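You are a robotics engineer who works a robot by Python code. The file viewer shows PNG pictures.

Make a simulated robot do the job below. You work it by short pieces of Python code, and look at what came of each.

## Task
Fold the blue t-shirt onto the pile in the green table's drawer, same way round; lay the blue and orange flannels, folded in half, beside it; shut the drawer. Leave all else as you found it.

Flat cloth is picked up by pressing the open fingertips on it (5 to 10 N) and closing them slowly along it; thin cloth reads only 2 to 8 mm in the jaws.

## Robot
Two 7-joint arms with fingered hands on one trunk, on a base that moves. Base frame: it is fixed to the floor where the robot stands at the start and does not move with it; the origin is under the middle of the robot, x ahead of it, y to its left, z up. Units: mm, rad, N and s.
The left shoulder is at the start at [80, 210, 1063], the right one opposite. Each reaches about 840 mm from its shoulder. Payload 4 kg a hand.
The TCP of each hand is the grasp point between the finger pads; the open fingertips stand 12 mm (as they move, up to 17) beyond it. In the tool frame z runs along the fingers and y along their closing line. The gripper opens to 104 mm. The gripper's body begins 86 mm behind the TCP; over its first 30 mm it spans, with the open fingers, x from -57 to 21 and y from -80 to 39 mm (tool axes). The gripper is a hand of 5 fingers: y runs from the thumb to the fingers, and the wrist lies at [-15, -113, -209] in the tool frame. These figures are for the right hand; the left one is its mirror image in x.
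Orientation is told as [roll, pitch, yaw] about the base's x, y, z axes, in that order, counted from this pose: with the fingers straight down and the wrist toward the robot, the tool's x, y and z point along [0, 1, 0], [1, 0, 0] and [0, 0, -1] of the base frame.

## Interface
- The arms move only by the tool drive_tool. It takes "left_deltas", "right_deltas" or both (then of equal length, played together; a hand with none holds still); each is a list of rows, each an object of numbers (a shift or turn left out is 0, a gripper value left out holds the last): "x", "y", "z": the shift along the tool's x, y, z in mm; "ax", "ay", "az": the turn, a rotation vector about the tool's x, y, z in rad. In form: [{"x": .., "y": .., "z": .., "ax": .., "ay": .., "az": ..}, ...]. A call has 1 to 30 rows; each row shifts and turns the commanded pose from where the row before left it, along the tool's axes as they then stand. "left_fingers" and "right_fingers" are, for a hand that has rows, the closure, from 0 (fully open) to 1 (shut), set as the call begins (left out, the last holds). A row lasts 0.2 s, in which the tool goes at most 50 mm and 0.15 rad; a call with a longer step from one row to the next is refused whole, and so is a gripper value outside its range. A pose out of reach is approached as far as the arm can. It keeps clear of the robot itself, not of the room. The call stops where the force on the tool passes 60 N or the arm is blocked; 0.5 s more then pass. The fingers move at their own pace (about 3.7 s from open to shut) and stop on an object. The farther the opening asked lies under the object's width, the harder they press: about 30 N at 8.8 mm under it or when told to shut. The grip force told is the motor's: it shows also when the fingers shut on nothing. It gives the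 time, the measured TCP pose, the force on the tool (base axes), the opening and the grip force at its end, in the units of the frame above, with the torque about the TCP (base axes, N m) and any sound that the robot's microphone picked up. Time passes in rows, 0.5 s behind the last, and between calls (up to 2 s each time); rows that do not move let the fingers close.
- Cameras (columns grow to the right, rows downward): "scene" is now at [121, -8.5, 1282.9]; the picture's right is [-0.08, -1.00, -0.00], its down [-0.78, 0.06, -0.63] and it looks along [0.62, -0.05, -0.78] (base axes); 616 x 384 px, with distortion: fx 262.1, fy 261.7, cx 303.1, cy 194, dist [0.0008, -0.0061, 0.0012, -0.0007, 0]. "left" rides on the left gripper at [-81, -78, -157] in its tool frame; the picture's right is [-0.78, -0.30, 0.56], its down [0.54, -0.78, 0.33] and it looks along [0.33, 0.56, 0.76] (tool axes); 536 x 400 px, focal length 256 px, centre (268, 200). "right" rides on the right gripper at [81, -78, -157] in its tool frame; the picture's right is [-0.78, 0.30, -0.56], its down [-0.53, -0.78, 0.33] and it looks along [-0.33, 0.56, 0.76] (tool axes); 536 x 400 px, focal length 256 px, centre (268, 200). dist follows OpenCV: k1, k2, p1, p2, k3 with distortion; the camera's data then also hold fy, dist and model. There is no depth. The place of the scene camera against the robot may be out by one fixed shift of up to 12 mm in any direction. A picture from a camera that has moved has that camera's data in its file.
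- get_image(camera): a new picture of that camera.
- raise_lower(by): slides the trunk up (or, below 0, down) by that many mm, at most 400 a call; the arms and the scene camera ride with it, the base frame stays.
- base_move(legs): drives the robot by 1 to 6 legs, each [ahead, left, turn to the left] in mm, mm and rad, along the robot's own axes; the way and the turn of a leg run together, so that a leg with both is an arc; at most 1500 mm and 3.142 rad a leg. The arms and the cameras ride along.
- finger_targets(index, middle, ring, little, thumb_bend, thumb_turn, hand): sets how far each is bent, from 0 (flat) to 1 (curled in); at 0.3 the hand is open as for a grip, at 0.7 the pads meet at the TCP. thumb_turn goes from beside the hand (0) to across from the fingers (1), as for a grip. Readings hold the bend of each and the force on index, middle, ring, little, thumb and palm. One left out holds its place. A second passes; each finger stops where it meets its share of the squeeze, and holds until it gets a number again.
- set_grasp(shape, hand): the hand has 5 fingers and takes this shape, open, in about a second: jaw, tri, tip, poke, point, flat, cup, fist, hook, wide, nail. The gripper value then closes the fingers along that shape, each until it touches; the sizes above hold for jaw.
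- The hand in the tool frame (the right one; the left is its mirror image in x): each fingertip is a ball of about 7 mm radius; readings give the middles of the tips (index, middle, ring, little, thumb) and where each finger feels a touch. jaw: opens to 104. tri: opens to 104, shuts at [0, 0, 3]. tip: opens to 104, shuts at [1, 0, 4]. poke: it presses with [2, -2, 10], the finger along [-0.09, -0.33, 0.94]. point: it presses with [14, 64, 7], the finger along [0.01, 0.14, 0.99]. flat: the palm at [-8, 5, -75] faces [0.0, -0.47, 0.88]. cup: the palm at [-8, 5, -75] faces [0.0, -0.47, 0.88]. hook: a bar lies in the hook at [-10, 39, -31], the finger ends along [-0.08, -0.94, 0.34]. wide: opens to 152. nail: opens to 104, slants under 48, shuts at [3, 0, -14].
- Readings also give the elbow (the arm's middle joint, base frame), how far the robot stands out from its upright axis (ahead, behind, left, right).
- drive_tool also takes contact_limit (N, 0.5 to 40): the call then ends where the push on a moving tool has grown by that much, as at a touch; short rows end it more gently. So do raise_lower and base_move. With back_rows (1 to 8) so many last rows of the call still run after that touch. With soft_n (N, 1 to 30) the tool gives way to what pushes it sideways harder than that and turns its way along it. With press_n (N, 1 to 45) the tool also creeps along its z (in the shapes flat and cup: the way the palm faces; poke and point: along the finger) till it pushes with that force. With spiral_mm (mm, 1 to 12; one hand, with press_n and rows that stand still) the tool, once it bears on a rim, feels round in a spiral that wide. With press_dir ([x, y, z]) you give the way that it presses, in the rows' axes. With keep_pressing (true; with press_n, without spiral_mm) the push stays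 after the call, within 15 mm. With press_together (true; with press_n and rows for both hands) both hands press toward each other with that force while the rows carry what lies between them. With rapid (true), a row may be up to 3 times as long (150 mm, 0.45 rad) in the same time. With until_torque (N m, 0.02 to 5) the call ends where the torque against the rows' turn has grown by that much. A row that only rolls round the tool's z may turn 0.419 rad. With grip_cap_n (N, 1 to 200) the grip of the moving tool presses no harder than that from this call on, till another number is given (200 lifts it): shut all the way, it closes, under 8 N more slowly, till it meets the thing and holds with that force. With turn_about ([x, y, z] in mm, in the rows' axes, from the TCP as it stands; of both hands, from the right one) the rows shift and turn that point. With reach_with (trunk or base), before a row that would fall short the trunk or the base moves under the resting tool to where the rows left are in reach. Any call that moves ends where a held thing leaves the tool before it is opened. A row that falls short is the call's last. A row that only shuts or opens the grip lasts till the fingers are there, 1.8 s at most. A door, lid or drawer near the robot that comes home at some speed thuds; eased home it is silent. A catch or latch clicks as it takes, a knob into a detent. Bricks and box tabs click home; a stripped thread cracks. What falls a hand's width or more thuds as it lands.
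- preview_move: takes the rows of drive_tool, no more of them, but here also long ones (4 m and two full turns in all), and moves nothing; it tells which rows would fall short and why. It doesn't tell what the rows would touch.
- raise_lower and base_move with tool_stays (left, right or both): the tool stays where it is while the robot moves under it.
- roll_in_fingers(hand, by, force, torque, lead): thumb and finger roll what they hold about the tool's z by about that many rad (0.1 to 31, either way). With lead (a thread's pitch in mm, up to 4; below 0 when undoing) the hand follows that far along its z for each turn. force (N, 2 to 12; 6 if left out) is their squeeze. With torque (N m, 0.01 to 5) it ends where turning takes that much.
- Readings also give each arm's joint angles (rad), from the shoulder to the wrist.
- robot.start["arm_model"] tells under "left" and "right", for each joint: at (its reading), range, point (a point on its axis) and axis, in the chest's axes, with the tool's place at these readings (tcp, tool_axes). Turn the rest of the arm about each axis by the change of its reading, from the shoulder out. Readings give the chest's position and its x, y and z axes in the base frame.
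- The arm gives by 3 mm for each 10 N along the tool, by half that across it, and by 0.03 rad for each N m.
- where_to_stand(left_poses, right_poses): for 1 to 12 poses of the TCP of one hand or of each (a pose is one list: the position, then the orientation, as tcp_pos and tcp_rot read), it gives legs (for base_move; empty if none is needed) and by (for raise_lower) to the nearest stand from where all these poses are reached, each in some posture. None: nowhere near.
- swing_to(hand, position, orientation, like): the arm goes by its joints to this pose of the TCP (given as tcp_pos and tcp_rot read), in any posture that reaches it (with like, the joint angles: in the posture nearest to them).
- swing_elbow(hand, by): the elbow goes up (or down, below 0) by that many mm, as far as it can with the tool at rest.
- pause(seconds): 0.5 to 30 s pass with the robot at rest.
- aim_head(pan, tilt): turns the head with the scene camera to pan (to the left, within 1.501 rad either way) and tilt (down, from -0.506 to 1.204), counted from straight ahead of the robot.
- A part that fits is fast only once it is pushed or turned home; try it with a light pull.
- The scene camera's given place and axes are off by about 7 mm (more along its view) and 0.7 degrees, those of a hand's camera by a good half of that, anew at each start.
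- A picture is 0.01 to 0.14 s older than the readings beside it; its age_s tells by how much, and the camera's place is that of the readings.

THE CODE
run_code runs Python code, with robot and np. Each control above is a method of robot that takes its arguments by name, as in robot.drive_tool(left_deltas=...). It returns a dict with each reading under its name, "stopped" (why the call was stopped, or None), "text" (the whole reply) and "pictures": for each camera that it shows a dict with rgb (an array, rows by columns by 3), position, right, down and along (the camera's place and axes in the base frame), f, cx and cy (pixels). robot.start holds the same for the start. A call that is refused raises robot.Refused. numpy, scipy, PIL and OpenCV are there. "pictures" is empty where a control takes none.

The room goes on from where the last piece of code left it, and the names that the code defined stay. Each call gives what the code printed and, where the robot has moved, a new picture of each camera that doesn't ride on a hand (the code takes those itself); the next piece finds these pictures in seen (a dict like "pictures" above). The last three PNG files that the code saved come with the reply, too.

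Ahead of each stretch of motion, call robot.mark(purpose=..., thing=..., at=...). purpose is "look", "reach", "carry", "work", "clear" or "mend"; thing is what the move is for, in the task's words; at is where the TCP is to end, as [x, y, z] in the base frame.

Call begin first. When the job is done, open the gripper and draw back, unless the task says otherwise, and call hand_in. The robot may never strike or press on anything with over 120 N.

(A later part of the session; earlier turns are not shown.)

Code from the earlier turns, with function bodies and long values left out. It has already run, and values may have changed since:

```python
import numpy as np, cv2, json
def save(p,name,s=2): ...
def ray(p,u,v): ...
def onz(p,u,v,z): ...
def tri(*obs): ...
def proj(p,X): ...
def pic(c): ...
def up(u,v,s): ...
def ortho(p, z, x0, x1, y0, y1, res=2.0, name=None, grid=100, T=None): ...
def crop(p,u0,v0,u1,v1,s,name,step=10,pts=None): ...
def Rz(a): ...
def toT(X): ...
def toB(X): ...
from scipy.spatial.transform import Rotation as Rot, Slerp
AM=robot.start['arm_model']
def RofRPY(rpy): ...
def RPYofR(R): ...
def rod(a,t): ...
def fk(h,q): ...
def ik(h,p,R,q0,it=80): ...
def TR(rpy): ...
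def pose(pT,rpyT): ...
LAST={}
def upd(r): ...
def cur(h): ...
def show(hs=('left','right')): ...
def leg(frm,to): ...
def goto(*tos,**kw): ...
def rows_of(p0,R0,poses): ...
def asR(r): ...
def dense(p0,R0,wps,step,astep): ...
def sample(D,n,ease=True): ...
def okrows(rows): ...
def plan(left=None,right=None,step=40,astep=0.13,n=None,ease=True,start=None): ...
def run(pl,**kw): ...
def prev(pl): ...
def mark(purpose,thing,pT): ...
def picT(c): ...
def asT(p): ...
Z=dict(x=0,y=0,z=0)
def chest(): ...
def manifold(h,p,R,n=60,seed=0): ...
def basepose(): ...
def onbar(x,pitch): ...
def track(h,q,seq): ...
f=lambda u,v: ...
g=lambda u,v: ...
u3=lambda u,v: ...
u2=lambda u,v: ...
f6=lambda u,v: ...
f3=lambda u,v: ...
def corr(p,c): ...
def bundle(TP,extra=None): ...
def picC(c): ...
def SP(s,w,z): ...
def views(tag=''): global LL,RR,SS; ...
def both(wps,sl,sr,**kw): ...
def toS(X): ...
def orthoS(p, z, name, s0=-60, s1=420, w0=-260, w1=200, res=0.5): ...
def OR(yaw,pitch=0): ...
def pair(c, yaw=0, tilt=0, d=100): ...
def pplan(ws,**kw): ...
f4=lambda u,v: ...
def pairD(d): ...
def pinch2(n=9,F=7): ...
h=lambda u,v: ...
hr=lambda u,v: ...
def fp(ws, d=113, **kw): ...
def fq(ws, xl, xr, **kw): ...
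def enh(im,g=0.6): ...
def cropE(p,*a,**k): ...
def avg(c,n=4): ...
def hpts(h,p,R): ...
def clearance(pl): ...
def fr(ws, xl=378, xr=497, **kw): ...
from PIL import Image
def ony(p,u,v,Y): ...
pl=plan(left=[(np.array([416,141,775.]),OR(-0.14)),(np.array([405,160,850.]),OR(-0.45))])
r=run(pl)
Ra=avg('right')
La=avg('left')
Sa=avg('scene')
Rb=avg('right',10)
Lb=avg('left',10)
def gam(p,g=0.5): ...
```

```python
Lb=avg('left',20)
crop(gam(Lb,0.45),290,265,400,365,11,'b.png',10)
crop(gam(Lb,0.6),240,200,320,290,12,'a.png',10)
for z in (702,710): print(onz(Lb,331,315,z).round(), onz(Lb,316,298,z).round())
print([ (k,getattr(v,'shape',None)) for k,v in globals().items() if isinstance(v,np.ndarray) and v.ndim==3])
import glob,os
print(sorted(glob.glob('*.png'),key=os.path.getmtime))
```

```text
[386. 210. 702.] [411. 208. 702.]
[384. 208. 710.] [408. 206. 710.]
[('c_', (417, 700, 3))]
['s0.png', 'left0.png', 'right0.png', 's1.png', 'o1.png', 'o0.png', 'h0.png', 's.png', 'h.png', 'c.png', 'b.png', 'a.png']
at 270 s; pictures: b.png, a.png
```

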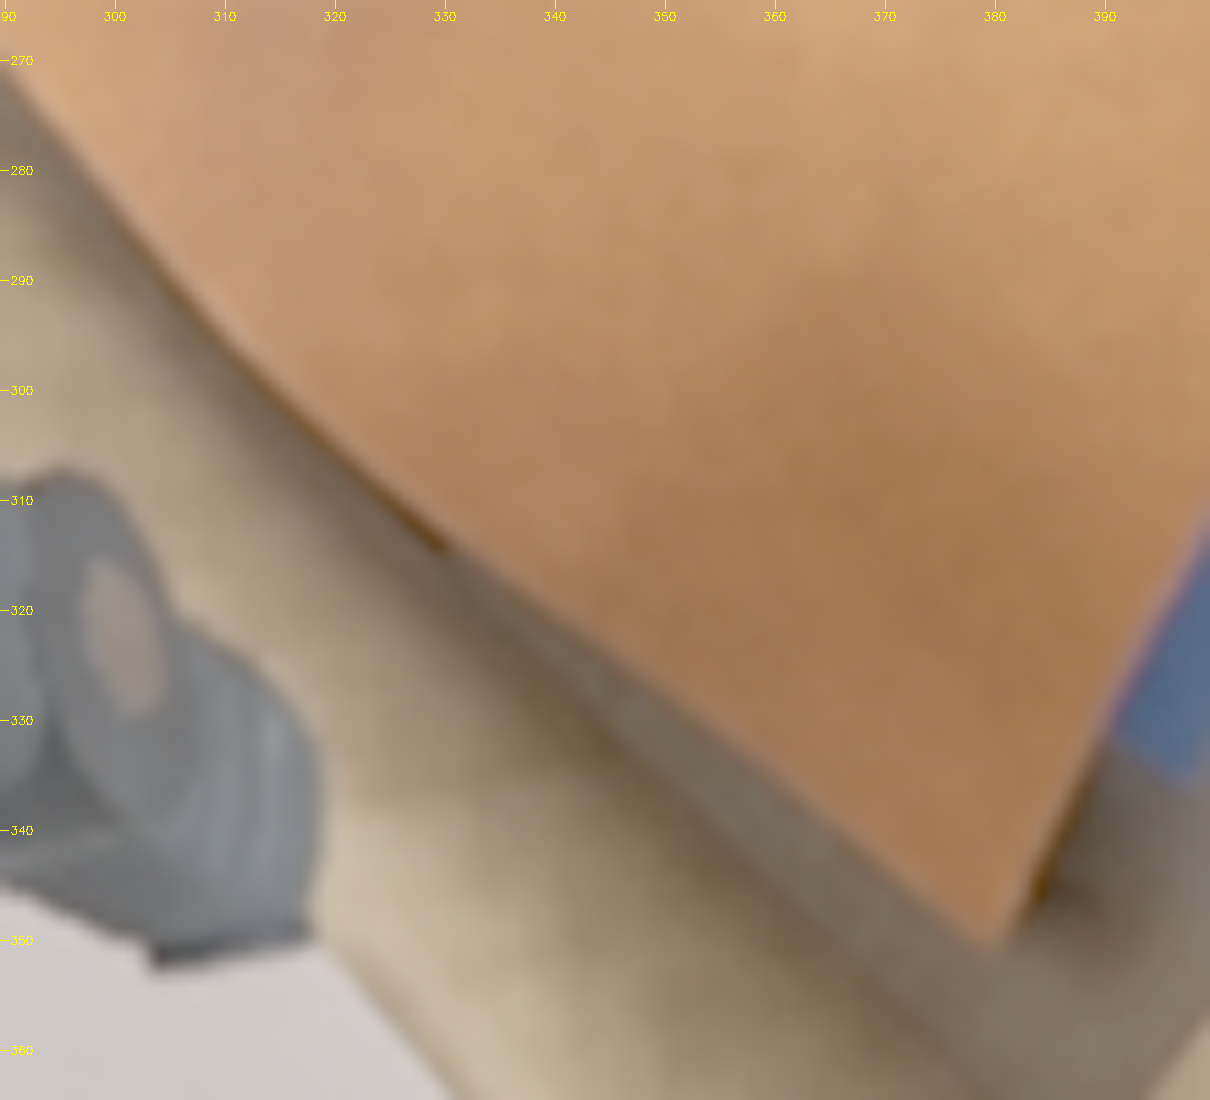

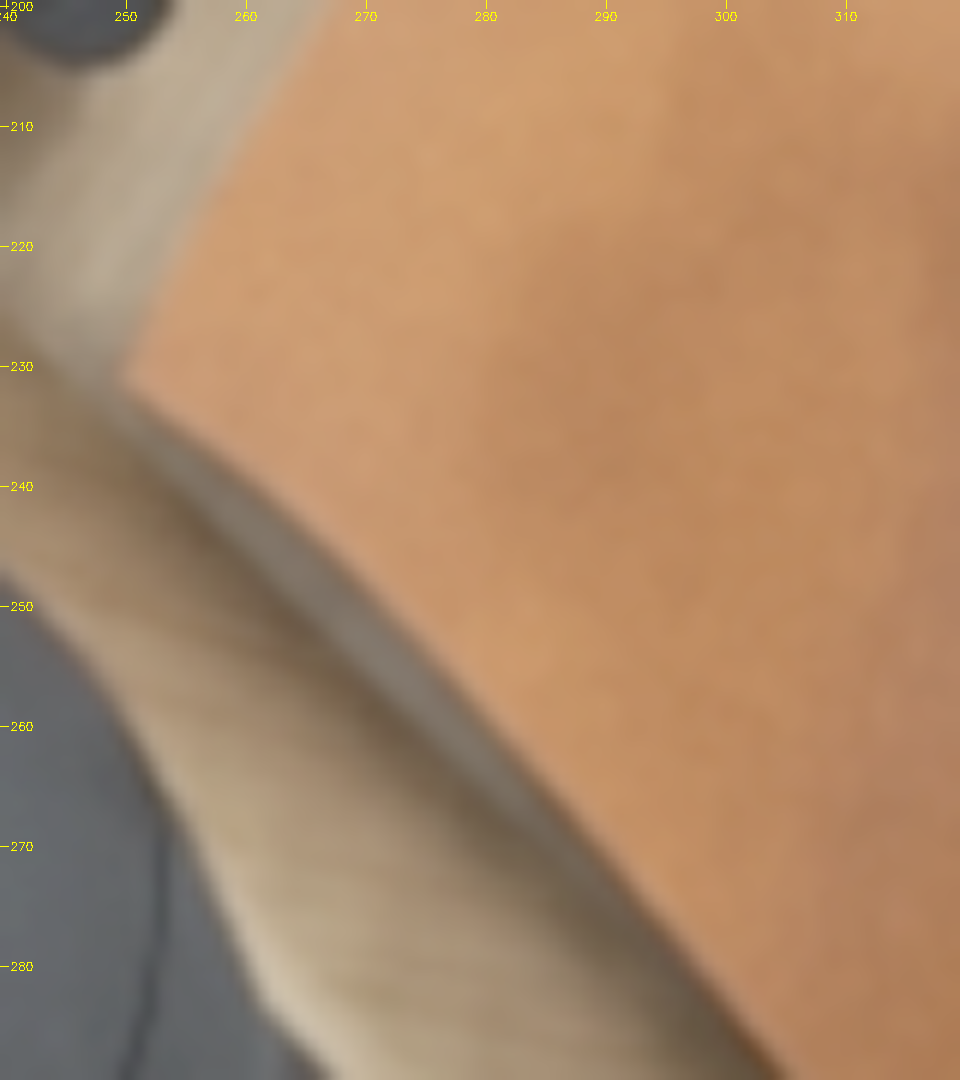

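```python
pR,RRm=cur('right')
tipsT=np.array([RRm.T@(toT(t)-pR) for t in LAST['right_fingertips']]); print(tipsT.round())
c0,CR=chest()
def follow(h,wps,q0):
    p0,R0=cur(h); D=dense(p0,R0,wps,20,0.08); q=np.array(q0,float); rg=np.array(AM[h]['range']); worst=(9,None,None); out=[]
    for s in np.linspace(0,D[0][-1],int(D[0][-1])+2):
        p=D[1](s); R=D[2](min(s,D[0][-1])).as_matrix()
        q,e,ea,el=ik(h,CR.T@(p-c0),CR.T@R,q)
        m=np.minimum(q-rg[:,0],rg[:,1]-q)
        if m.min()<worst[0]: worst=(round(m.min(),2),int(m.argmin())+1,p.round())
        out.append((p,q.copy(),e,c0+CR@el))
    return worst,out
for Y in (-110,-140):
  for yaw,pit in ((0.6,-0.6),(0.8,-0.6),(0.6,-0.9),(0.8,-0.85),(1.0,-0.7)):
    R=OR(yaw,pit); sup=(tipsT@R[0]).max()+7
    x0=293-sup
    w=[(np.array([340,Y+25,865.]),OR((1.12+yaw)/2+0.1,pit*0.45)),(np.array([x0-14,Y,812.]),OR(yaw,pit*0.9)),(np.array([x0-12,Y,750.]),R),(np.array([x0+297,Y,750.]),R)]
    worst,out=follow('right',w,LAST['right_joint angles'])
    els=np.array([o[3] for o in out])
    print(Y,yaw,pit,'sup',round(sup),'tip',(tipsT@R[0]).argmax(),'worst',worst,'err',round(max(o[2] for o in out),1),'elbow minX',els[:,0].min().round(),'minY',els[:,1].min().round())
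    pl=plan(right=w,step=48,astep=0.14); print('   ',robot.preview_move(right_deltas=pl['right_deltas'][:30])['text'].split('\n')[0][:250])
```

```text
[[ 448. -172.  874.]
 [ 463. -182.  874.]
 [ 477. -191.  878.]
 [ 489. -198.  891.]
 [ 433. -204.  875.]]
-110 0.6 -0.6 sup 44 tip 0 worst (np.float64(0.03), 6, array([356., -80., 868.])) err 0.2 elbow minX 27.0 minY -321.0
    every row is in reach
-110 0.8 -0.6 sup -70 tip 0 worst (np.float64(0.03), 5, array([ 383., -110.,  750.])) err 21.8 elbow minX 10.0 minY -435.0
    every row is in reach
-110 0.6 -0.9 sup 230 tip 0 worst (np.float64(0.03), 6, array([357., -81., 867.])) err 26.1 elbow minX -146.0 minY -320.0
    right hand would fall short: row 10, 11, 12, 13, 14, 15 (row 10: the arm would meet the robot's body; short by 41.0 mm and 0.052 rad; another posture of the arm reaches the last pose; with reach_with the robot looks for a place from which the rows ar
-110 0.8 -0.85 sup 63 tip 0 worst (np.float64(0.03), 6, array([357., -80., 868.])) err 0.3 elbow minX -38.0 minY -321.0
    every row is in reach
-110 1.0 -0.7 sup -137 tip 4 worst (np.float64(0.03), 6, array([342., -79., 868.])) err 24.2 elbow minX 67.0 minY -321.0
    right hand would fall short: row 22 (row 22: joint 4 at its end (1 is at the shoulder); short by 22.0 mm and 0.0 rad; the last pose is in reach with the trunk moved by -50.0 mm; with reach_with the robot looks for a place from which the rows are in r
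-140 0.6 -0.6 sup 44 tip 0 worst (np.float64(0.03), 6, array([ 336., -116.,  864.])) err 0.3 elbow minX 15.0 minY -324.0
    every row is in reach
-140 0.8 -0.6 sup -70 tip 0 worst (np.float64(0.03), 1, array([ 346., -103.,  870.])) err 4.1 elbow minX 65.0 minY -323.0
    every row is in reach
-140 0.6 -0.9 sup 230 tip 0 worst (np.float64(0.03), 6, array([ 349., -113.,  866.])) err 12.8 elbow minX -154.0 minY -322.0
    right hand would fall short: row 11, 12, 13, 14, 15 (row 11: the arm would meet the robot's body; short by 33.0 mm and 0.052 rad; another posture of the arm reaches the last pose; with reach_with the robot looks for a place from which the rows are in
-140 0.8 -0.85 sup 63 tip 0 worst (np.float64(0.03), 6, array([ 349., -112.,  866.])) err 0.7 elbow minX -44.0 minY -323.0
    every row is in reach
-140 1.0 -0.7 sup -137 tip 4 worst (np.float64(0.03), 1, array([ 340., -111.,  867.])) err 32.6 elbow minX 64.0 minY -323.0
    right hand would fall short: row 21, 22 (row 21: joint 4 at its end (1 is at the shoulder); short by 6.0 mm and 0.0 rad; the last pose is in reach with the trunk moved by -100.0 mm; with reach_with the robot looks for a place from which the rows are
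at 270 s; pictures: scene
```

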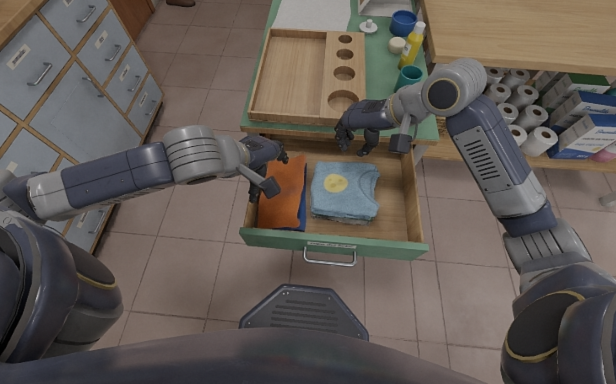

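```python
tipsT=np.array(LAST['right_fingertips'],float); print(tipsT)
for Y in (-120,-155):
  for yaw,pit in ((0.6,-0.6),(0.8,-0.6),(0.8,-0.85),(1.0,-0.7)):
    R=OR(yaw,pit); sup=(tipsT@R[0]).max()+7
    x0=293-sup
    w=[(np.array([350,Y,835.]),OR((1.12+yaw)/2+0.1,pit*0.4)),(np.array([x0-12,Y-10,808.]),OR(yaw+0.1,pit*0.8)),(np.array([x0-12,Y,750.]),R),(np.array([x0+297,Y,750.]),R)]
    worst,out=follow('right',w,LAST['right_joint angles'])
    els=np.array([o[3] for o in out]); qs=np.array([o[1] for o in out])
    print(Y,yaw,pit,'sup',round(sup),'tip',(tipsT@R[0]).argmax(),'worst',worst,'err',round(max(o[2] for o in out),1),'elbow minX',els[:,0].min().round(),'minY',els[:,1].min().round(),'q4max',qs[:,3].max().round(2))
    pl=plan(right=w,step=48,astep=0.14); print('   ',robot.preview_move(right_deltas=pl['right_deltas'][:30])['text'].split('\n')[0][:250])
```

```text
[[  6.   16.9   4.7]
 [-11.4  17.7   4.5]
 [-28.2  17.8   0.4]
 [-42.1  20.3 -12.5]
 [  0.2 -17.9   3.3]]
-120 0.6 -0.6 sup 39 tip 3 worst (np.float64(0.03), 6, array([ 343., -121.,  833.])) err 0.3 elbow minX 18.0 minY -324.0 q4max 2.29
    every row is in reach
-120 0.8 -0.6 sup 44 tip 3 worst (np.float64(0.03), 6, array([ 342., -121.,  833.])) err 0.2 elbow minX -18.0 minY -324.0 q4max 2.24
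    every row is in reach
-120 0.8 -0.85 sup 40 tip 3 worst (np.float64(0.03), 6, array([ 343., -121.,  833.])) err 0.3 elbow minX -23.0 minY -323.0 q4max 2.14
    every row is in reach
-120 1.0 -0.7 sup 46 tip 3 worst (np.float64(0.03), 6, array([ 341., -121.,  833.])) err 1.8 elbow minX -39.0 minY -324.0 q4max 2.13
    every row is in reach
-155 0.6 -0.6 sup 39 tip 3 worst (np.float64(0.03), 6, array([ 346., -156.,  834.])) err 0.3 elbow minX 7.0 minY -327.0 q4max 2.22
    every row is in reach
-155 0.8 -0.6 sup 44 tip 3 worst (np.float64(0.03), 1, array([ 344., -156.,  834.])) err 8.6 elbow minX -29.0 minY -327.0 q4max 2.16
    right hand would fall short: row 11, 12, 13 (row 11: the arm would meet the robot's body; short by 17.0 mm and 0.052 rad; another posture of the arm reaches the last pose; with reach_with the robot looks for a place from which the rows are in reach)
-155 0.8 -0.85 sup 40 tip 3 worst (np.float64(0.03), 6, array([ 345., -156.,  834.])) err 7.1 elbow minX -27.0 minY -326.0 q4max 2.06
    every row is in reach
-155 1.0 -0.7 sup 46 tip 3 worst (np.float64(0.03), 1, array([ 344., -156.,  833.])) err 37.4 elbow minX -44.0 minY -328.0 q4max 2.05
    right hand would fall short: row 9, 10, 11, 12, 13 (row 9: joint 1, 5 at its end (1 is at the shoulder); short by 9.0 mm and 0.017 rad; another posture of the arm reaches the last pose; with reach_with the robot looks for a place from which the rows
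at 270 s; pictures: scene
```

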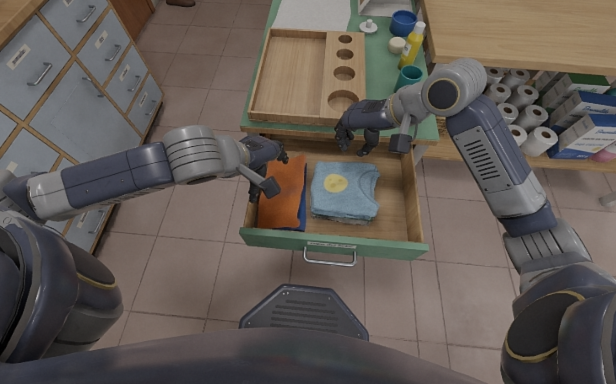

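```python
def follow2(h,wps,q0,dz=0,start=None):
    p0,R0=start or cur(h); p0=p0+np.array([0,0,dz]); cc=c0+np.array([0,0,dz])
    D=dense(p0,R0,wps,15,0.06); q=np.array(q0,float); rg=np.array(AM[h]['range']); mid=rg.mean(1); half=(rg[:,1]-rg[:,0])/2; out=[]
    for s in np.linspace(0,D[0][-1],int(D[0][-1])+2):
        p=D[1](s); R=D[2](min(s,D[0][-1])).as_matrix(); pc,Rc=CR.T@(p-cc),CR.T@R
        for k in range(2):
            x,Rx,P,A=fk(h,q); J=np.vstack([np.cross(A,x-P).T/300,A.T]); nv=np.linalg.svd(J)[2][-1]
            g=-((q-mid)/half)**7/half; st=np.clip(nv@g*0.3,-0.03,0.03)
            q,e,ea,el=ik(h,pc,Rc,q+st*nv)
        out.append((p,q.copy(),e,cc+CR@el,np.minimum(q-rg[:,0],rg[:,1]-q)))
    M=np.array([o[4] for o in out]); els=np.array([o[3] for o in out])
    return 'minmargin '+str(M.min(0).round(2))+' err %.1f'%max(o[2] for o in out)+' elbowXmin %d'%els[:,0].min(),out
for dz in (0,80):
 for Y in (-105,):
  for yaw,pit in ((0.5,-0.6),(0.7,-0.6),(0.7,-0.8),(0.9,-0.7)):
   for f1,f2 in ((0.0,0.4),(0.4,0.8),(1.0,1.0)):
    R=OR(yaw,pit); sup=(tipsT@R[0]).max()+7; x0=293-sup
    w=[(np.array([355,Y+20,825.]),OR(1.12+(yaw-1.12)*f1,pit*f1)),(np.array([x0-12,Y,802.]),OR(1.12+(yaw-1.12)*f2,pit*f2)),(np.array([x0-12,Y,745.]),R),(np.array([x0+297,Y,745.]),R)]
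    print(dz,yaw,pit,f1,follow2('right',w,LAST['right_joint angles'],dz)[0])
```

```text
0 0.5 -0.6 0.0 minmargin [0.  0.7 0.  0.2 1.2 0.5 1.9] err 230.7 elbowXmin 11
0 0.5 -0.6 0.4 minmargin [0.  0.7 0.  0.2 0.7 0.6 0.5] err 231.3 elbowXmin 11
0 0.5 -0.6 1.0 minmargin [0.  0.7 0.  0.2 0.7 0.6 0.5] err 231.2 elbowXmin 11
0 0.7 -0.6 0.0 minmargin [0.  0.7 0.  0.2 0.  0.5 0.4] err 113.3 elbowXmin 11
0 0.7 -0.6 0.4 minmargin [0.  0.7 0.  0.3 0.  0.6 0.4] err 113.3 elbowXmin 11
0 0.7 -0.6 1.0 minmargin [0.  0.7 0.  0.3 1.7 0.6 2.2] err 170.9 elbowXmin 11
0 0.7 -0.8 0.0 minmargin [0.  0.7 0.  0.2 0.  0.5 0.2] err 95.1 elbowXmin 11
0 0.7 -0.8 0.4 minmargin [0.  0.8 0.  0.3 0.  0.6 0.2] err 93.5 elbowXmin 11
0 0.7 -0.8 1.0 minmargin [0.  1.  0.  0.5 0.  0.6 0.2] err 93.4 elbowXmin 15
0 0.9 -0.7 0.0 minmargin [0.  0.7 0.  0.2 0.  0.5 0.4] err 81.1 elbowXmin 11
0 0.9 -0.7 0.4 minmargin [0.  0.7 0.  0.3 0.  0.6 0.4] err 80.2 elbowXmin 10
0 0.9 -0.7 1.0 minmargin [0.  0.8 0.  0.5 0.  0.6 0.4] err 79.8 elbowXmin 12
80 0.5 -0.6 0.0 minmargin [0.  0.9 0.  0.4 1.6 0.6 2.1] err 267.0 elbowXmin 13
80 0.5 -0.6 0.4 minmargin [0.  0.9 0.  0.4 1.5 0.6 2.1] err 267.1 elbowXmin 13
80 0.5 -0.6 1.0 minmargin [0.  0.9 0.  0.4 0.4 0.6 0.1] err 267.6 elbowXmin 13
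80 0.7 -0.6 0.0 minmargin [0.  0.9 0.  0.4 0.  0.6 0.3] err 130.0 elbowXmin 13
80 0.7 -0.6 0.4 minmargin [0.  0.9 0.  0.5 0.  0.6 0.3] err 129.3 elbowXmin 14
80 0.7 -0.6 1.0 minmargin [0.  0.9 0.  0.6 1.5 0.6 2.2] err 202.0 elbowXmin 13
80 0.7 -0.8 0.0 minmargin [0.  0.9 0.  0.5 0.  0.6 0.2] err 111.7 elbowXmin 13
80 0.7 -0.8 0.4 minmargin [0.  1.  0.  0.6 0.  0.6 0.2] err 104.3 elbowXmin 16
80 0.7 -0.8 1.0 minmargin [0.  1.2 0.  0.6 0.  0.6 0.2] err 98.1 elbowXmin 21
80 0.9 -0.7 0.0 minmargin [0.  0.9 0.  0.5 0.  0.6 0.3] err 107.6 elbowXmin 13
80 0.9 -0.7 0.4 minmargin [0.  0.9 0.  0.6 0.  0.6 0.3] err 99.1 elbowXmin 14
80 0.9 -0.7 1.0 minmargin [0.  1.1 0.  0.7 0.  0.6 0.3] err 96.1 elbowXmin 17
at 270 s; pictures: none, as the robot has not moved
```

```python
def Ry_(a): return Rot.from_rotvec([0,a,0]).as_matrix()
for h in ('right',):
    x,Rx,P,A=fk(h,LAST[h+'_joint angles']); print((c0+(CR@P.T).T).round())
def handpts(h,tips):
    m=1 if h=='right' else -1
    ex=np.array([[m*x,y,z] for x,y,z in [(-47,36,-35),(-49,36,-60),(-50,30,-86),(-30,38,-30),(-11,38,-30),(8,38,-30),(14,33,-86),(-50,-60,-100),(14,-70,-100)]],float)
    return np.vstack([tips,ex])
HP=handpts('right',tipsT)
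for dz in (0,70):
 for Y in (-110,0,120):
  for yaw,tilt in ((1.12,0.0),(1.3,0.2),(1.5,0.35),(1.5,0.55),(1.12,0.3)):
    R=Ry_(-tilt)@OR(yaw); 
    sup=(HP@R[0]).max()+7; x0=(257 if Y==0 else 293)-sup
    R2=OR(0.7,-0.8)
    w=[(np.array([350,(Y-20)/2,835.]),Ry_(-tilt*0.3)@OR((yaw+1.12)/2)),(np.array([x0-8,Y,805.]),Ry_(-tilt*0.8)@OR(yaw)),(np.array([x0-8,Y,730.]),R),(np.array([x0+297,Y,730.]),R2)]
    s,out=follow2('right',w,LAST['right_joint angles'],dz)
    k=int(np.argmin([o[0][0]+0.5*o[0][2] for o in out]))
    print(dz,Y,yaw,tilt,'sup',round(sup),s,'| start q',out[k][1].round(2),'elb',out[k][3].round())
```

```text
[[ 101. -155. 1213.]
 [ 101. -156. 1143.]
 [ 153. -200. 1085.]
 [ 259. -315.  943.]
 [ 308. -250.  998.]
 [ 442. -127. 1090.]
 [ 461.  -89. 1034.]]
0 -110 1.12 0.0 sup 67 minmargin [0.  0.6 0.  0.1 0.  0.5 0.7] err 60.6 elbowXmin 12 | start q [ 1.8  1.2 -2.5  2.2  1.  -0.5 -0.6] elb [  14. -432. 1064.]
0 -110 1.3 0.2 sup 54 minmargin [0.  0.6 0.  0.1 0.  0.6 0.5] err 64.0 elbowXmin 12 | start q [ 1.8  1.3 -2.5  2.2  1.  -0.4 -0.9] elb [  14. -433. 1068.]
0 -110 1.5 0.35 sup 44 minmargin [0.  0.7 0.  0.1 0.1 0.6 0.5] err 57.4 elbowXmin 12 | start q [ 1.8  1.2 -2.5  2.2  1.1 -0.4 -1.2] elb [  14. -432. 1063.]
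0 -110 1.5 0.55 sup 37 minmargin [0.  0.7 0.  0.1 0.  0.6 0.1] err 102.1 elbowXmin 11 | start q [ 1.8  1.3 -2.5  2.2  1.  -0.1 -1.3] elb [  13. -435. 1075.]
0 -110 1.12 0.3 sup 52 minmargin [0.  0.7 0.  0.1 1.7 0.6 2. ] err 114.0 elbowXmin 11 | start q [ 1.8  1.3 -2.5  2.2  0.4 -0.2 -0.3] elb [  13. -436. 1081.]
0 0 1.12 0.0 sup 67 minmargin [0.  1.  0.  0.  0.7 0.6 0.3] err 163.4 elbowXmin 19 | start q [ 1.1  1.  -2.5  2.3 -0.2 -0.8  0.9] elb [ 219. -383.  986.]
0 0 1.3 0.2 sup 54 minmargin [0.  0.9 0.  0.  1.7 0.6 1.9] err 167.6 elbowXmin 19 | start q [ 0.8  1.2 -2.5  2.3 -0.4 -0.9  1.1] elb [ 292. -370. 1052.]
0 0 1.5 0.35 sup 44 minmargin [0.  0.9 0.  0.1 1.7 0.6 2.2] err 159.0 elbowXmin 19 | start q [ 0.9  1.2 -2.5  2.3 -0.4 -0.8  0.8] elb [ 260. -393. 1049.]
0 0 1.5 0.55 sup 37 minmargin [0.  0.8 0.  0.  0.4 0.6 0.3] err 341.2 elbowXmin 18 | start q [ 0.7  1.2 -2.5  2.4 -0.8 -1.2  1. ] elb [ 316. -345. 1052.]
0 0 1.12 0.3 sup 52 minmargin [0.  0.8 0.  0.  0.7 0.1 0.3] err 238.2 elbowXmin 19 | start q [-0.2  1.3 -2.5  2.3 -0.3 -1.8  1.9] elb [ 389. -117. 1066.]
0 120 1.12 0.0 sup 67 minmargin [1.  1.3 0.1 0.3 1.6 0.6 0.6] err 0.2 elbowXmin 188 | start q [ 0.7  0.7 -2.3  2.1  0.  -1.1  0.8] elb [ 245. -283.  912.]
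0 120 1.3 0.2 sup 54 minmargin [1.  1.3 0.1 0.3 1.5 0.6 0.6] err 0.2 elbowXmin 187 | start q [ 0.6  0.7 -2.3  2.1 -0.1 -1.1  0.6] elb [ 255. -283.  918.]
0 120 1.5 0.35 sup 44 minmargin [0.9 1.3 0.1 0.3 1.1 0.6 0.6] err 0.2 elbowXmin 170 | start q [ 0.6  0.7 -2.3  2.  -0.1 -1.   0.4] elb [ 258. -286.  922.]
0 120 1.5 0.55 sup 37 minmargin [0.9 1.2 0.1 0.3 1.6 0.6 0.5] err 0.2 elbowXmin 181 | start q [ 0.4  0.8 -2.4  2.  -0.3 -1.1  0.6] elb [ 291. -257.  932.]
0 120 1.12 0.3 sup 52 minmargin [0.9 1.2 0.1 0.3 1.7 0.6 0.5] err 0.2 elbowXmin 172 | start q [ 0.4  0.7 -2.4  2.  -0.3 -1.3  1.1] elb [ 295. -245.  931.]
70 -110 1.12 0.0 sup 67 minmargin [0.  0.9 0.  0.3 0.  0.6 0.5] err 94.0 elbowXmin 14 | start q [ 1.8  1.1 -2.5  2.   1.  -0.4 -0.8] elb [  18. -417. 1090.]
70 -110 1.3 0.2 sup 54 minmargin [0.  0.9 0.  0.3 0.  0.6 0.4] err 97.3 elbowXmin 14 | start q [ 1.8  1.1 -2.5  2.   1.1 -0.3 -1.1] elb [  18. -418. 1093.]
70 -110 1.5 0.35 sup 44 minmargin [0.  0.9 0.  0.3 0.1 0.6 0.4] err 90.5 elbowXmin 14 | start q [ 1.8  1.1 -2.5  2.   1.3 -0.3 -1.5] elb [  18. -418. 1091.]
70 -110 1.5 0.55 sup 37 minmargin [0.  0.9 0.  0.3 0.  0.6 0. ] err 139.0 elbowXmin 13 | start q [ 1.8  1.1 -2.5  2.   1.5 -0.1 -1.9] elb [  17. -421. 1100.]
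70 -110 1.12 0.3 sup 52 minmargin [0.  0.9 0.  0.3 1.7 0.6 2.2] err 156.9 elbowXmin 13 | start q [ 1.8  1.1 -2.5  2.   0.5 -0.1 -0.5] elb [  17. -424. 1107.]
70 0 1.12 0.0 sup 67 minmargin [0.  1.  0.  0.2 0.2 0.6 0. ] err 211.0 elbowXmin 21 | start q [ 1.   1.1 -2.5  2.1 -0.4 -0.7  1.2] elb [ 238. -395. 1094.]
70 0 1.3 0.2 sup 54 minmargin [0.  1.  0.  0.2 1.7 0.6 2. ] err 215.8 elbowXmin 21 | start q [ 1.2  1.1 -2.5  2.1 -0.5 -0.6  0.8] elb [ 188. -418. 1095.]
70 0 1.5 0.35 sup 44 minmargin [0.  1.  0.  0.3 1.7 0.6 2. ] err 209.1 elbowXmin 22 | start q [ 1.3  1.1 -2.5  2.1 -0.4 -0.6  0.5] elb [ 169. -420. 1087.]
70 0 1.5 0.55 sup 37 minmargin [0.  1.  0.  0.2 0.  0.6 0. ] err 271.2 elbowXmin 19 | start q [ 1.8  1.  -2.5  2.2 -0.4 -0.4 -0.1] elb [  20. -411. 1076.]
70 0 1.12 0.3 sup 52 minmargin [0.  0.9 0.  0.2 0.2 0.3 0.1] err 327.1 elbowXmin 21 | start q [ 0.5  1.1 -2.5  2.2 -0.8 -1.4  1.5] elb [ 335. -303. 1095.]
70 120 1.12 0.0 sup 67 minmargin [0.7 1.3 0.  0.5 1.5 0.6 0.3] err 5.7 elbowXmin 137 | start q [ 0.6  0.7 -2.4  1.9 -0.1 -0.9  0.9] elb [ 257. -277.  986.]
70 120 1.3 0.2 sup 54 minmargin [0.7 1.3 0.  0.5 1.4 0.6 0.3] err 9.1 elbowXmin 137 | start q [ 0.6  0.7 -2.4  1.8 -0.2 -0.9  0.8] elb [ 262. -275.  989.]
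70 120 1.5 0.35 sup 44 minmargin [0.7 1.3 0.  0.5 1.4 0.6 0.3] err 6.1 elbowXmin 141 | start q [ 0.6  0.7 -2.4  1.8 -0.3 -0.8  0.6] elb [ 260. -279.  989.]
70 120 1.5 0.55 sup 37 minmargin [0.6 1.3 0.  0.5 1.4 0.6 0.2] err 16.5 elbowXmin 136 | start q [ 0.4  0.7 -2.5  1.8 -0.5 -1.   0.9] elb [ 290. -245.  997.]
70 120 1.12 0.3 sup 52 minmargin [0.6 1.3 0.  0.5 1.5 0.6 0.3] err 14.8 elbowXmin 130 | start q [ 0.3  0.7 -2.5  1.8 -0.4 -1.1  1.2] elb [ 291. -236.  994.]
at 270 s; pictures: none, as the robot has not moved
```

```python
print('left cabinet foot',onz(Sa,162,97,0).round(),onz(Sa,97,253,0).round(),'top edge',onz(Sa,15,32,900).round())
def Rp(f): return Ry_(-(0.18+0.5*f))@OR(1.45-0.35*f)
def supX(R): return (HP@R[0]).max()+7
for f in (0,.25,.5,.75,1):
    R=Rp(f); W=(R@HP.T).T; k=W[:,0].argmax(); print(f,round(supX(R)),k,W[k].round(), 'above 70:',W[W[:,2]>70,0].max().round())
Yp=132; zp=715
x0=293-supX(Rp(0))
wR=[(np.array([345,55,835.]),Ry_(-0.05)@OR(1.3)),(np.array([x0-10,Yp-8,800.]),Ry_(-0.12)@OR(1.45)),(np.array([x0-10,Yp,zp]),Rp(0))]
wL=[(np.array([425,290,890.]),OR(-0.4)),(np.array([450,345,905.]),OR(-0.35))]
push=[(np.array([293+272*f-supX(Rp(f)),Yp,zp]),Rp(f)) for f in (0.25,0.5,0.75,1)]
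print(follow2('right',wR+push,LAST['right_joint angles'])[0])
s,o=follow2('left',wL,LAST['left_joint angles']);print(s,o[-1][3].round())
plA=plan(left=wL,right=wR,step=42); prev(plA); print(clearance(plA))
prev(plan(right=wR+push,step=46))
```

```text
left cabinet foot [1470. 1199.    0.] [ 351. 1155.    0.] top edge [784. 955. 900.]
0 51 5 [44. 30. 44.] above 70: 37.0
0.25 47 5 [40. 26. 49.] above 70: 35.0
0.5 44 3 [37.  7. 31.] above 70: 27.0
0.75 40 3 [33.  3. 35.] above 70: 18.0
1 35 3 [28. -1. 39.] above 70: 9.0
minmargin [1.1 1.3 0.3 0.3 1.7 0.6 2.6] err 0.2 elbowXmin 202
minmargin [0.3 0.8 0.8 0.3 1.6 0.8 2.2] err 0.0 elbowXmin 96 [  97.  560. 1085.]
11 rows: every row is in reach
left fingertips at the last pose, as now bent (base frame): [[550.0, 227.0, 901.0], [560.0, 241.0, 900.0], [568.0, 256.0, 904.0], [574.0, 270.0, 923.0], [451.0, 291.0, 902.0]]
right fingertips at the last pose, as now bent (base frame): [[252.0, 108.0, 710.0], [268.0, 104.0, 713.0], [284.0, 99.0, 720.0], [295.0, 97.0, 734.0], [247.0, 72.0, 711.0]]
[148, 143, 148, 154, 166, 181, 198, 219, 245, 275, 296]
19 rows: every row is in reach
right fingertips at the last pose, as now bent (base frame): [[552.0, 54.0, 714.0], [563.0, 45.0, 723.0], [571.0, 36.0, 736.0], [573.0, 31.0, 754.0], [538.0, 22.0, 708.0]]
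at 270 s; pictures: scene
```

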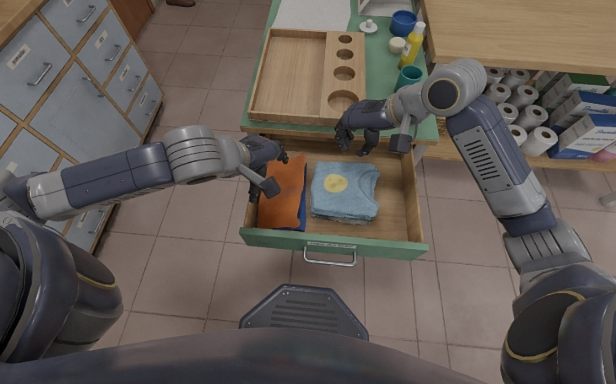

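```python
a=ortho(Lb,783,230,400,-100,260,0.5,None,20); b=ortho(Sa,783,230,400,-100,260,0.5,None,20)
Image.fromarray(np.vstack([a,b])).save('a.png')
```

```text
at 270 s; pictures: a.png
```

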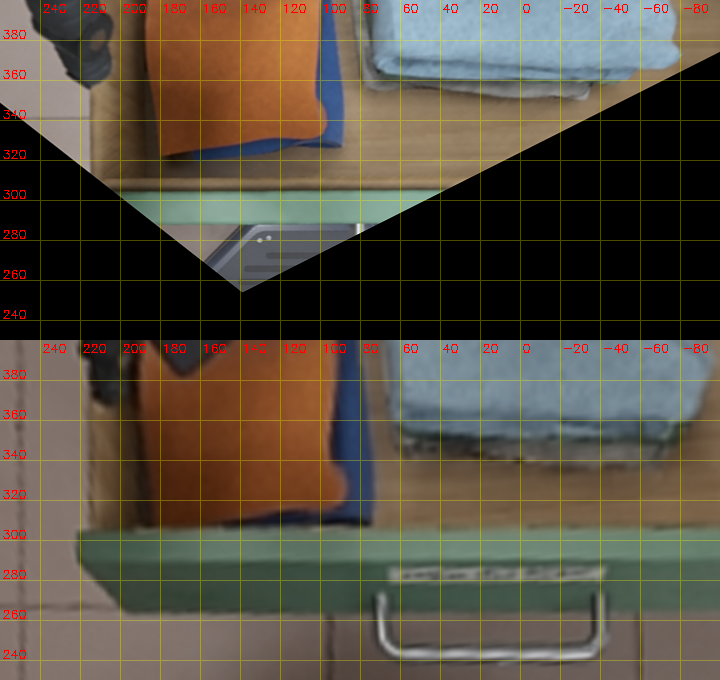

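```python
Yp=135; zp=712
x0=289-supX(Rp(0))
wR=[(np.array([345,55,838.]),Ry_(-0.05)@OR(1.3)),(np.array([x0-10,Yp-8,803.]),Ry_(-0.12)@OR(1.45)),(np.array([x0-10,Yp,zp]),Rp(0))]
plA=plan(left=wL,right=wR,step=36)
t=robot.preview_move(**plA)['text']; print(t.split('\n')[0])
if t.startswith('every row'):
    mark('reach',"the green table's drawer",wR[-1][0])
    r=run(plA); print(r['stopped']); show(); views()
```

```text
every row is in reach
None
left T [449.8 345.1 904.1] rpy [-0.01, -0.0, -0.35] F [ 0.2  0.5 -0.3] gap 101.0 grip 0.1 ff [0.0, 0.0, 0.0, 0.0, 0.0, 0.0] q [1.52, 1.38, -1.57, 2.03, 1.3, -1.01, 0.17] elb [  93.7  558.  1086. ]
right T [227.6 135.8 711.6] rpy [-0.18, -0.02, 1.45] F [-2.1  2.4  1. ] gap 22.6 grip 0.0 ff [0.0, 0.0, 0.0, 0.0, 0.0, 0.1] q [0.8, 0.49, -2.28, 1.96, 0.11, -0.98, 0.13] elb [ 196.7 -277.9  884. ]
base [21.826, 53.752, 0.002] chest z 1142.0 t 273.5
at 274 s; pictures: scene, h.png
```

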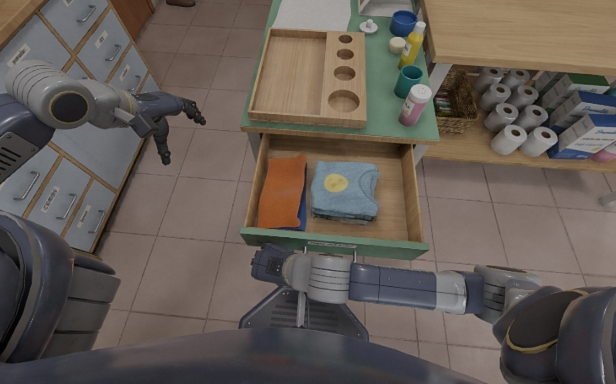

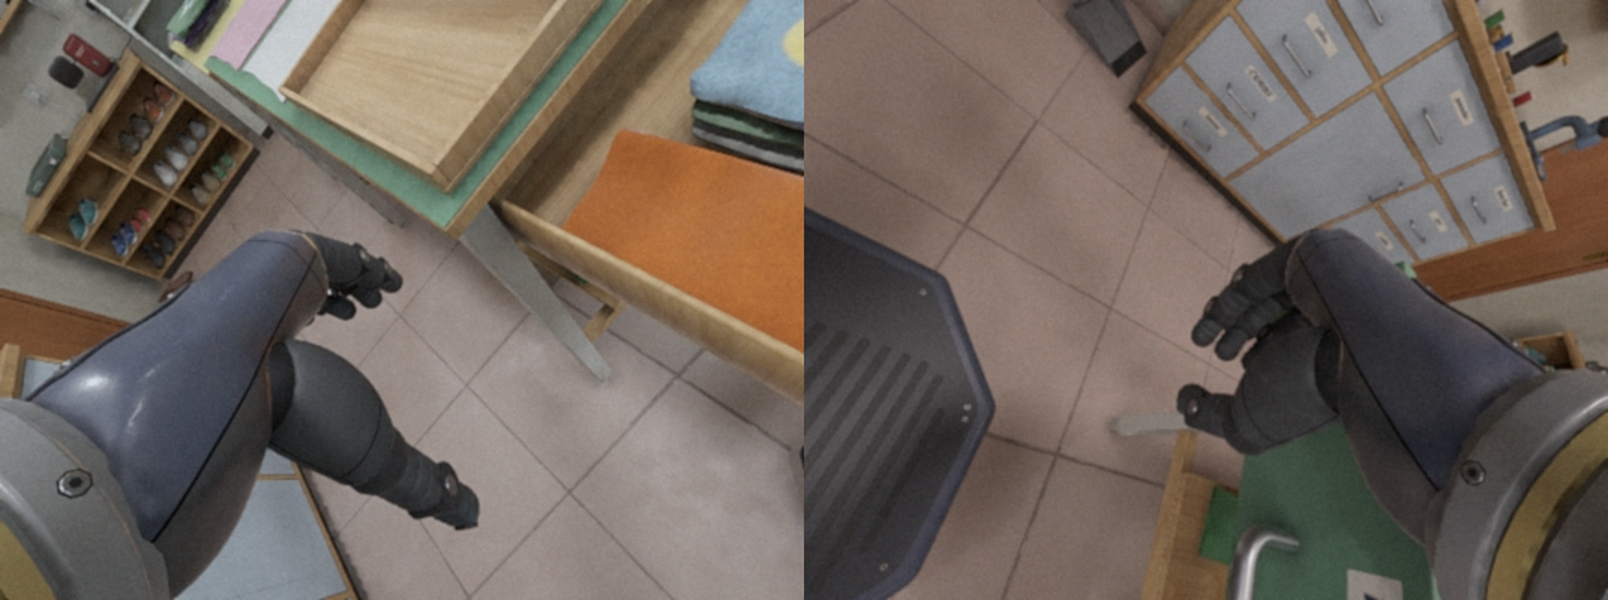

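```python
S12=avg('scene',8); L12=avg('left',8)
crop(S12,235,120,440,262,6,'a.png',20)
crop(gam(L12,0.7),330,0,536,230,5,'b.png',20)
```

```text
at 274 s; pictures: a.png, b.png
```

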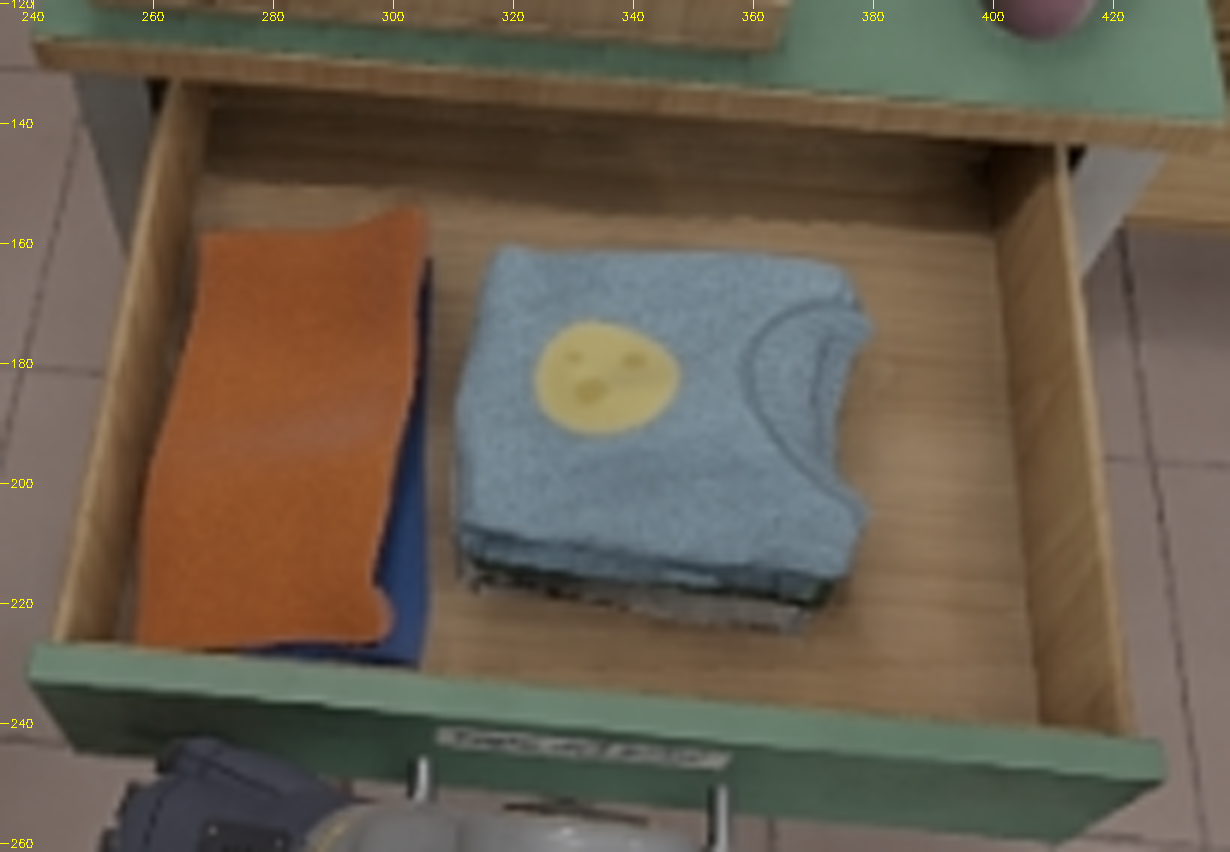

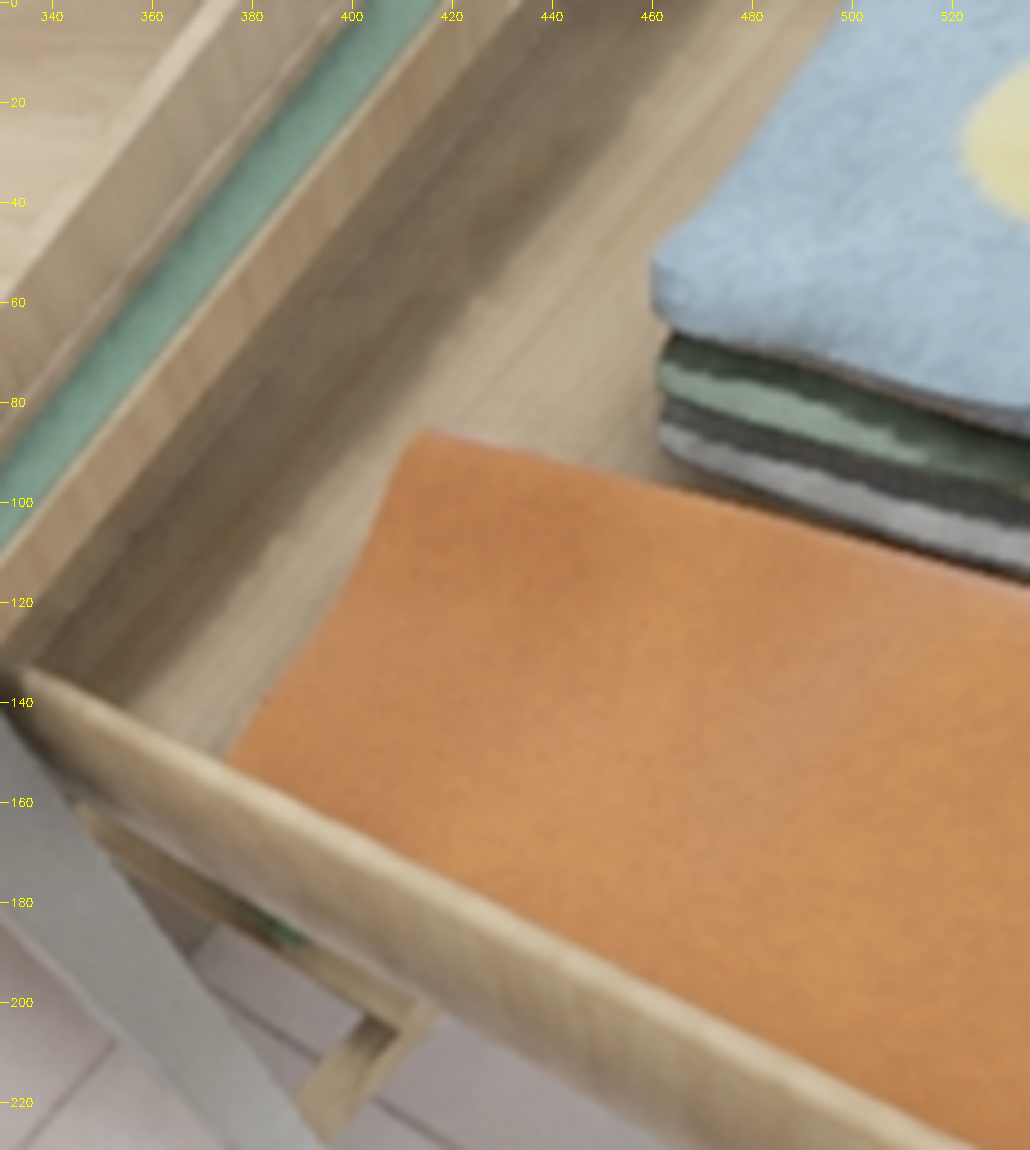

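```python
def Pp(face):
    f=np.clip((face-289)/275,0,1); R=Rp(f)
    return (np.array([face-supX(R),Yp,712-12*f]),R)
mark('work',"shut the green table's drawer",Pp(590)[0])
pl=plan(right=[Pp(x) for x in (295,340,390,440)],step=20)
print(len(pl['right_deltas']))
r=run(pl); print(r['stopped']); show(); views()
crop(SS,215,110,460,262,5,'a.png',20)
```

```text
10
None
left T [449.1 344.9 903.8] rpy [-0.01, -0.0, -0.35] F [ 0.8  0.  -0.8] gap 101.0 grip 0.0 ff [0.0, 0.0, 0.0, 0.1, 0.0, 0.0] q [1.52, 1.38, -1.57, 2.03, 1.3, -1.01, 0.17] elb [  93.7  558.  1085. ]
right T [395.2 136.7 706.7] rpy [-0.44, -0.14, 1.29] F [-3.8  4.  -0.2] gap 22.6 grip 0.1 ff [0.1, 0.1, 0.0, 4.0, 0.0, 0.1] q [0.73, 0.46, -1.94, 1.72, -0.02, -0.75, 0.02] elb [ 191.1 -263.6  875. ]
base [21.478, 53.995, 0.002] chest z 1141.3 t 275.9
at 276 s; pictures: scene, h.png, a.png
```

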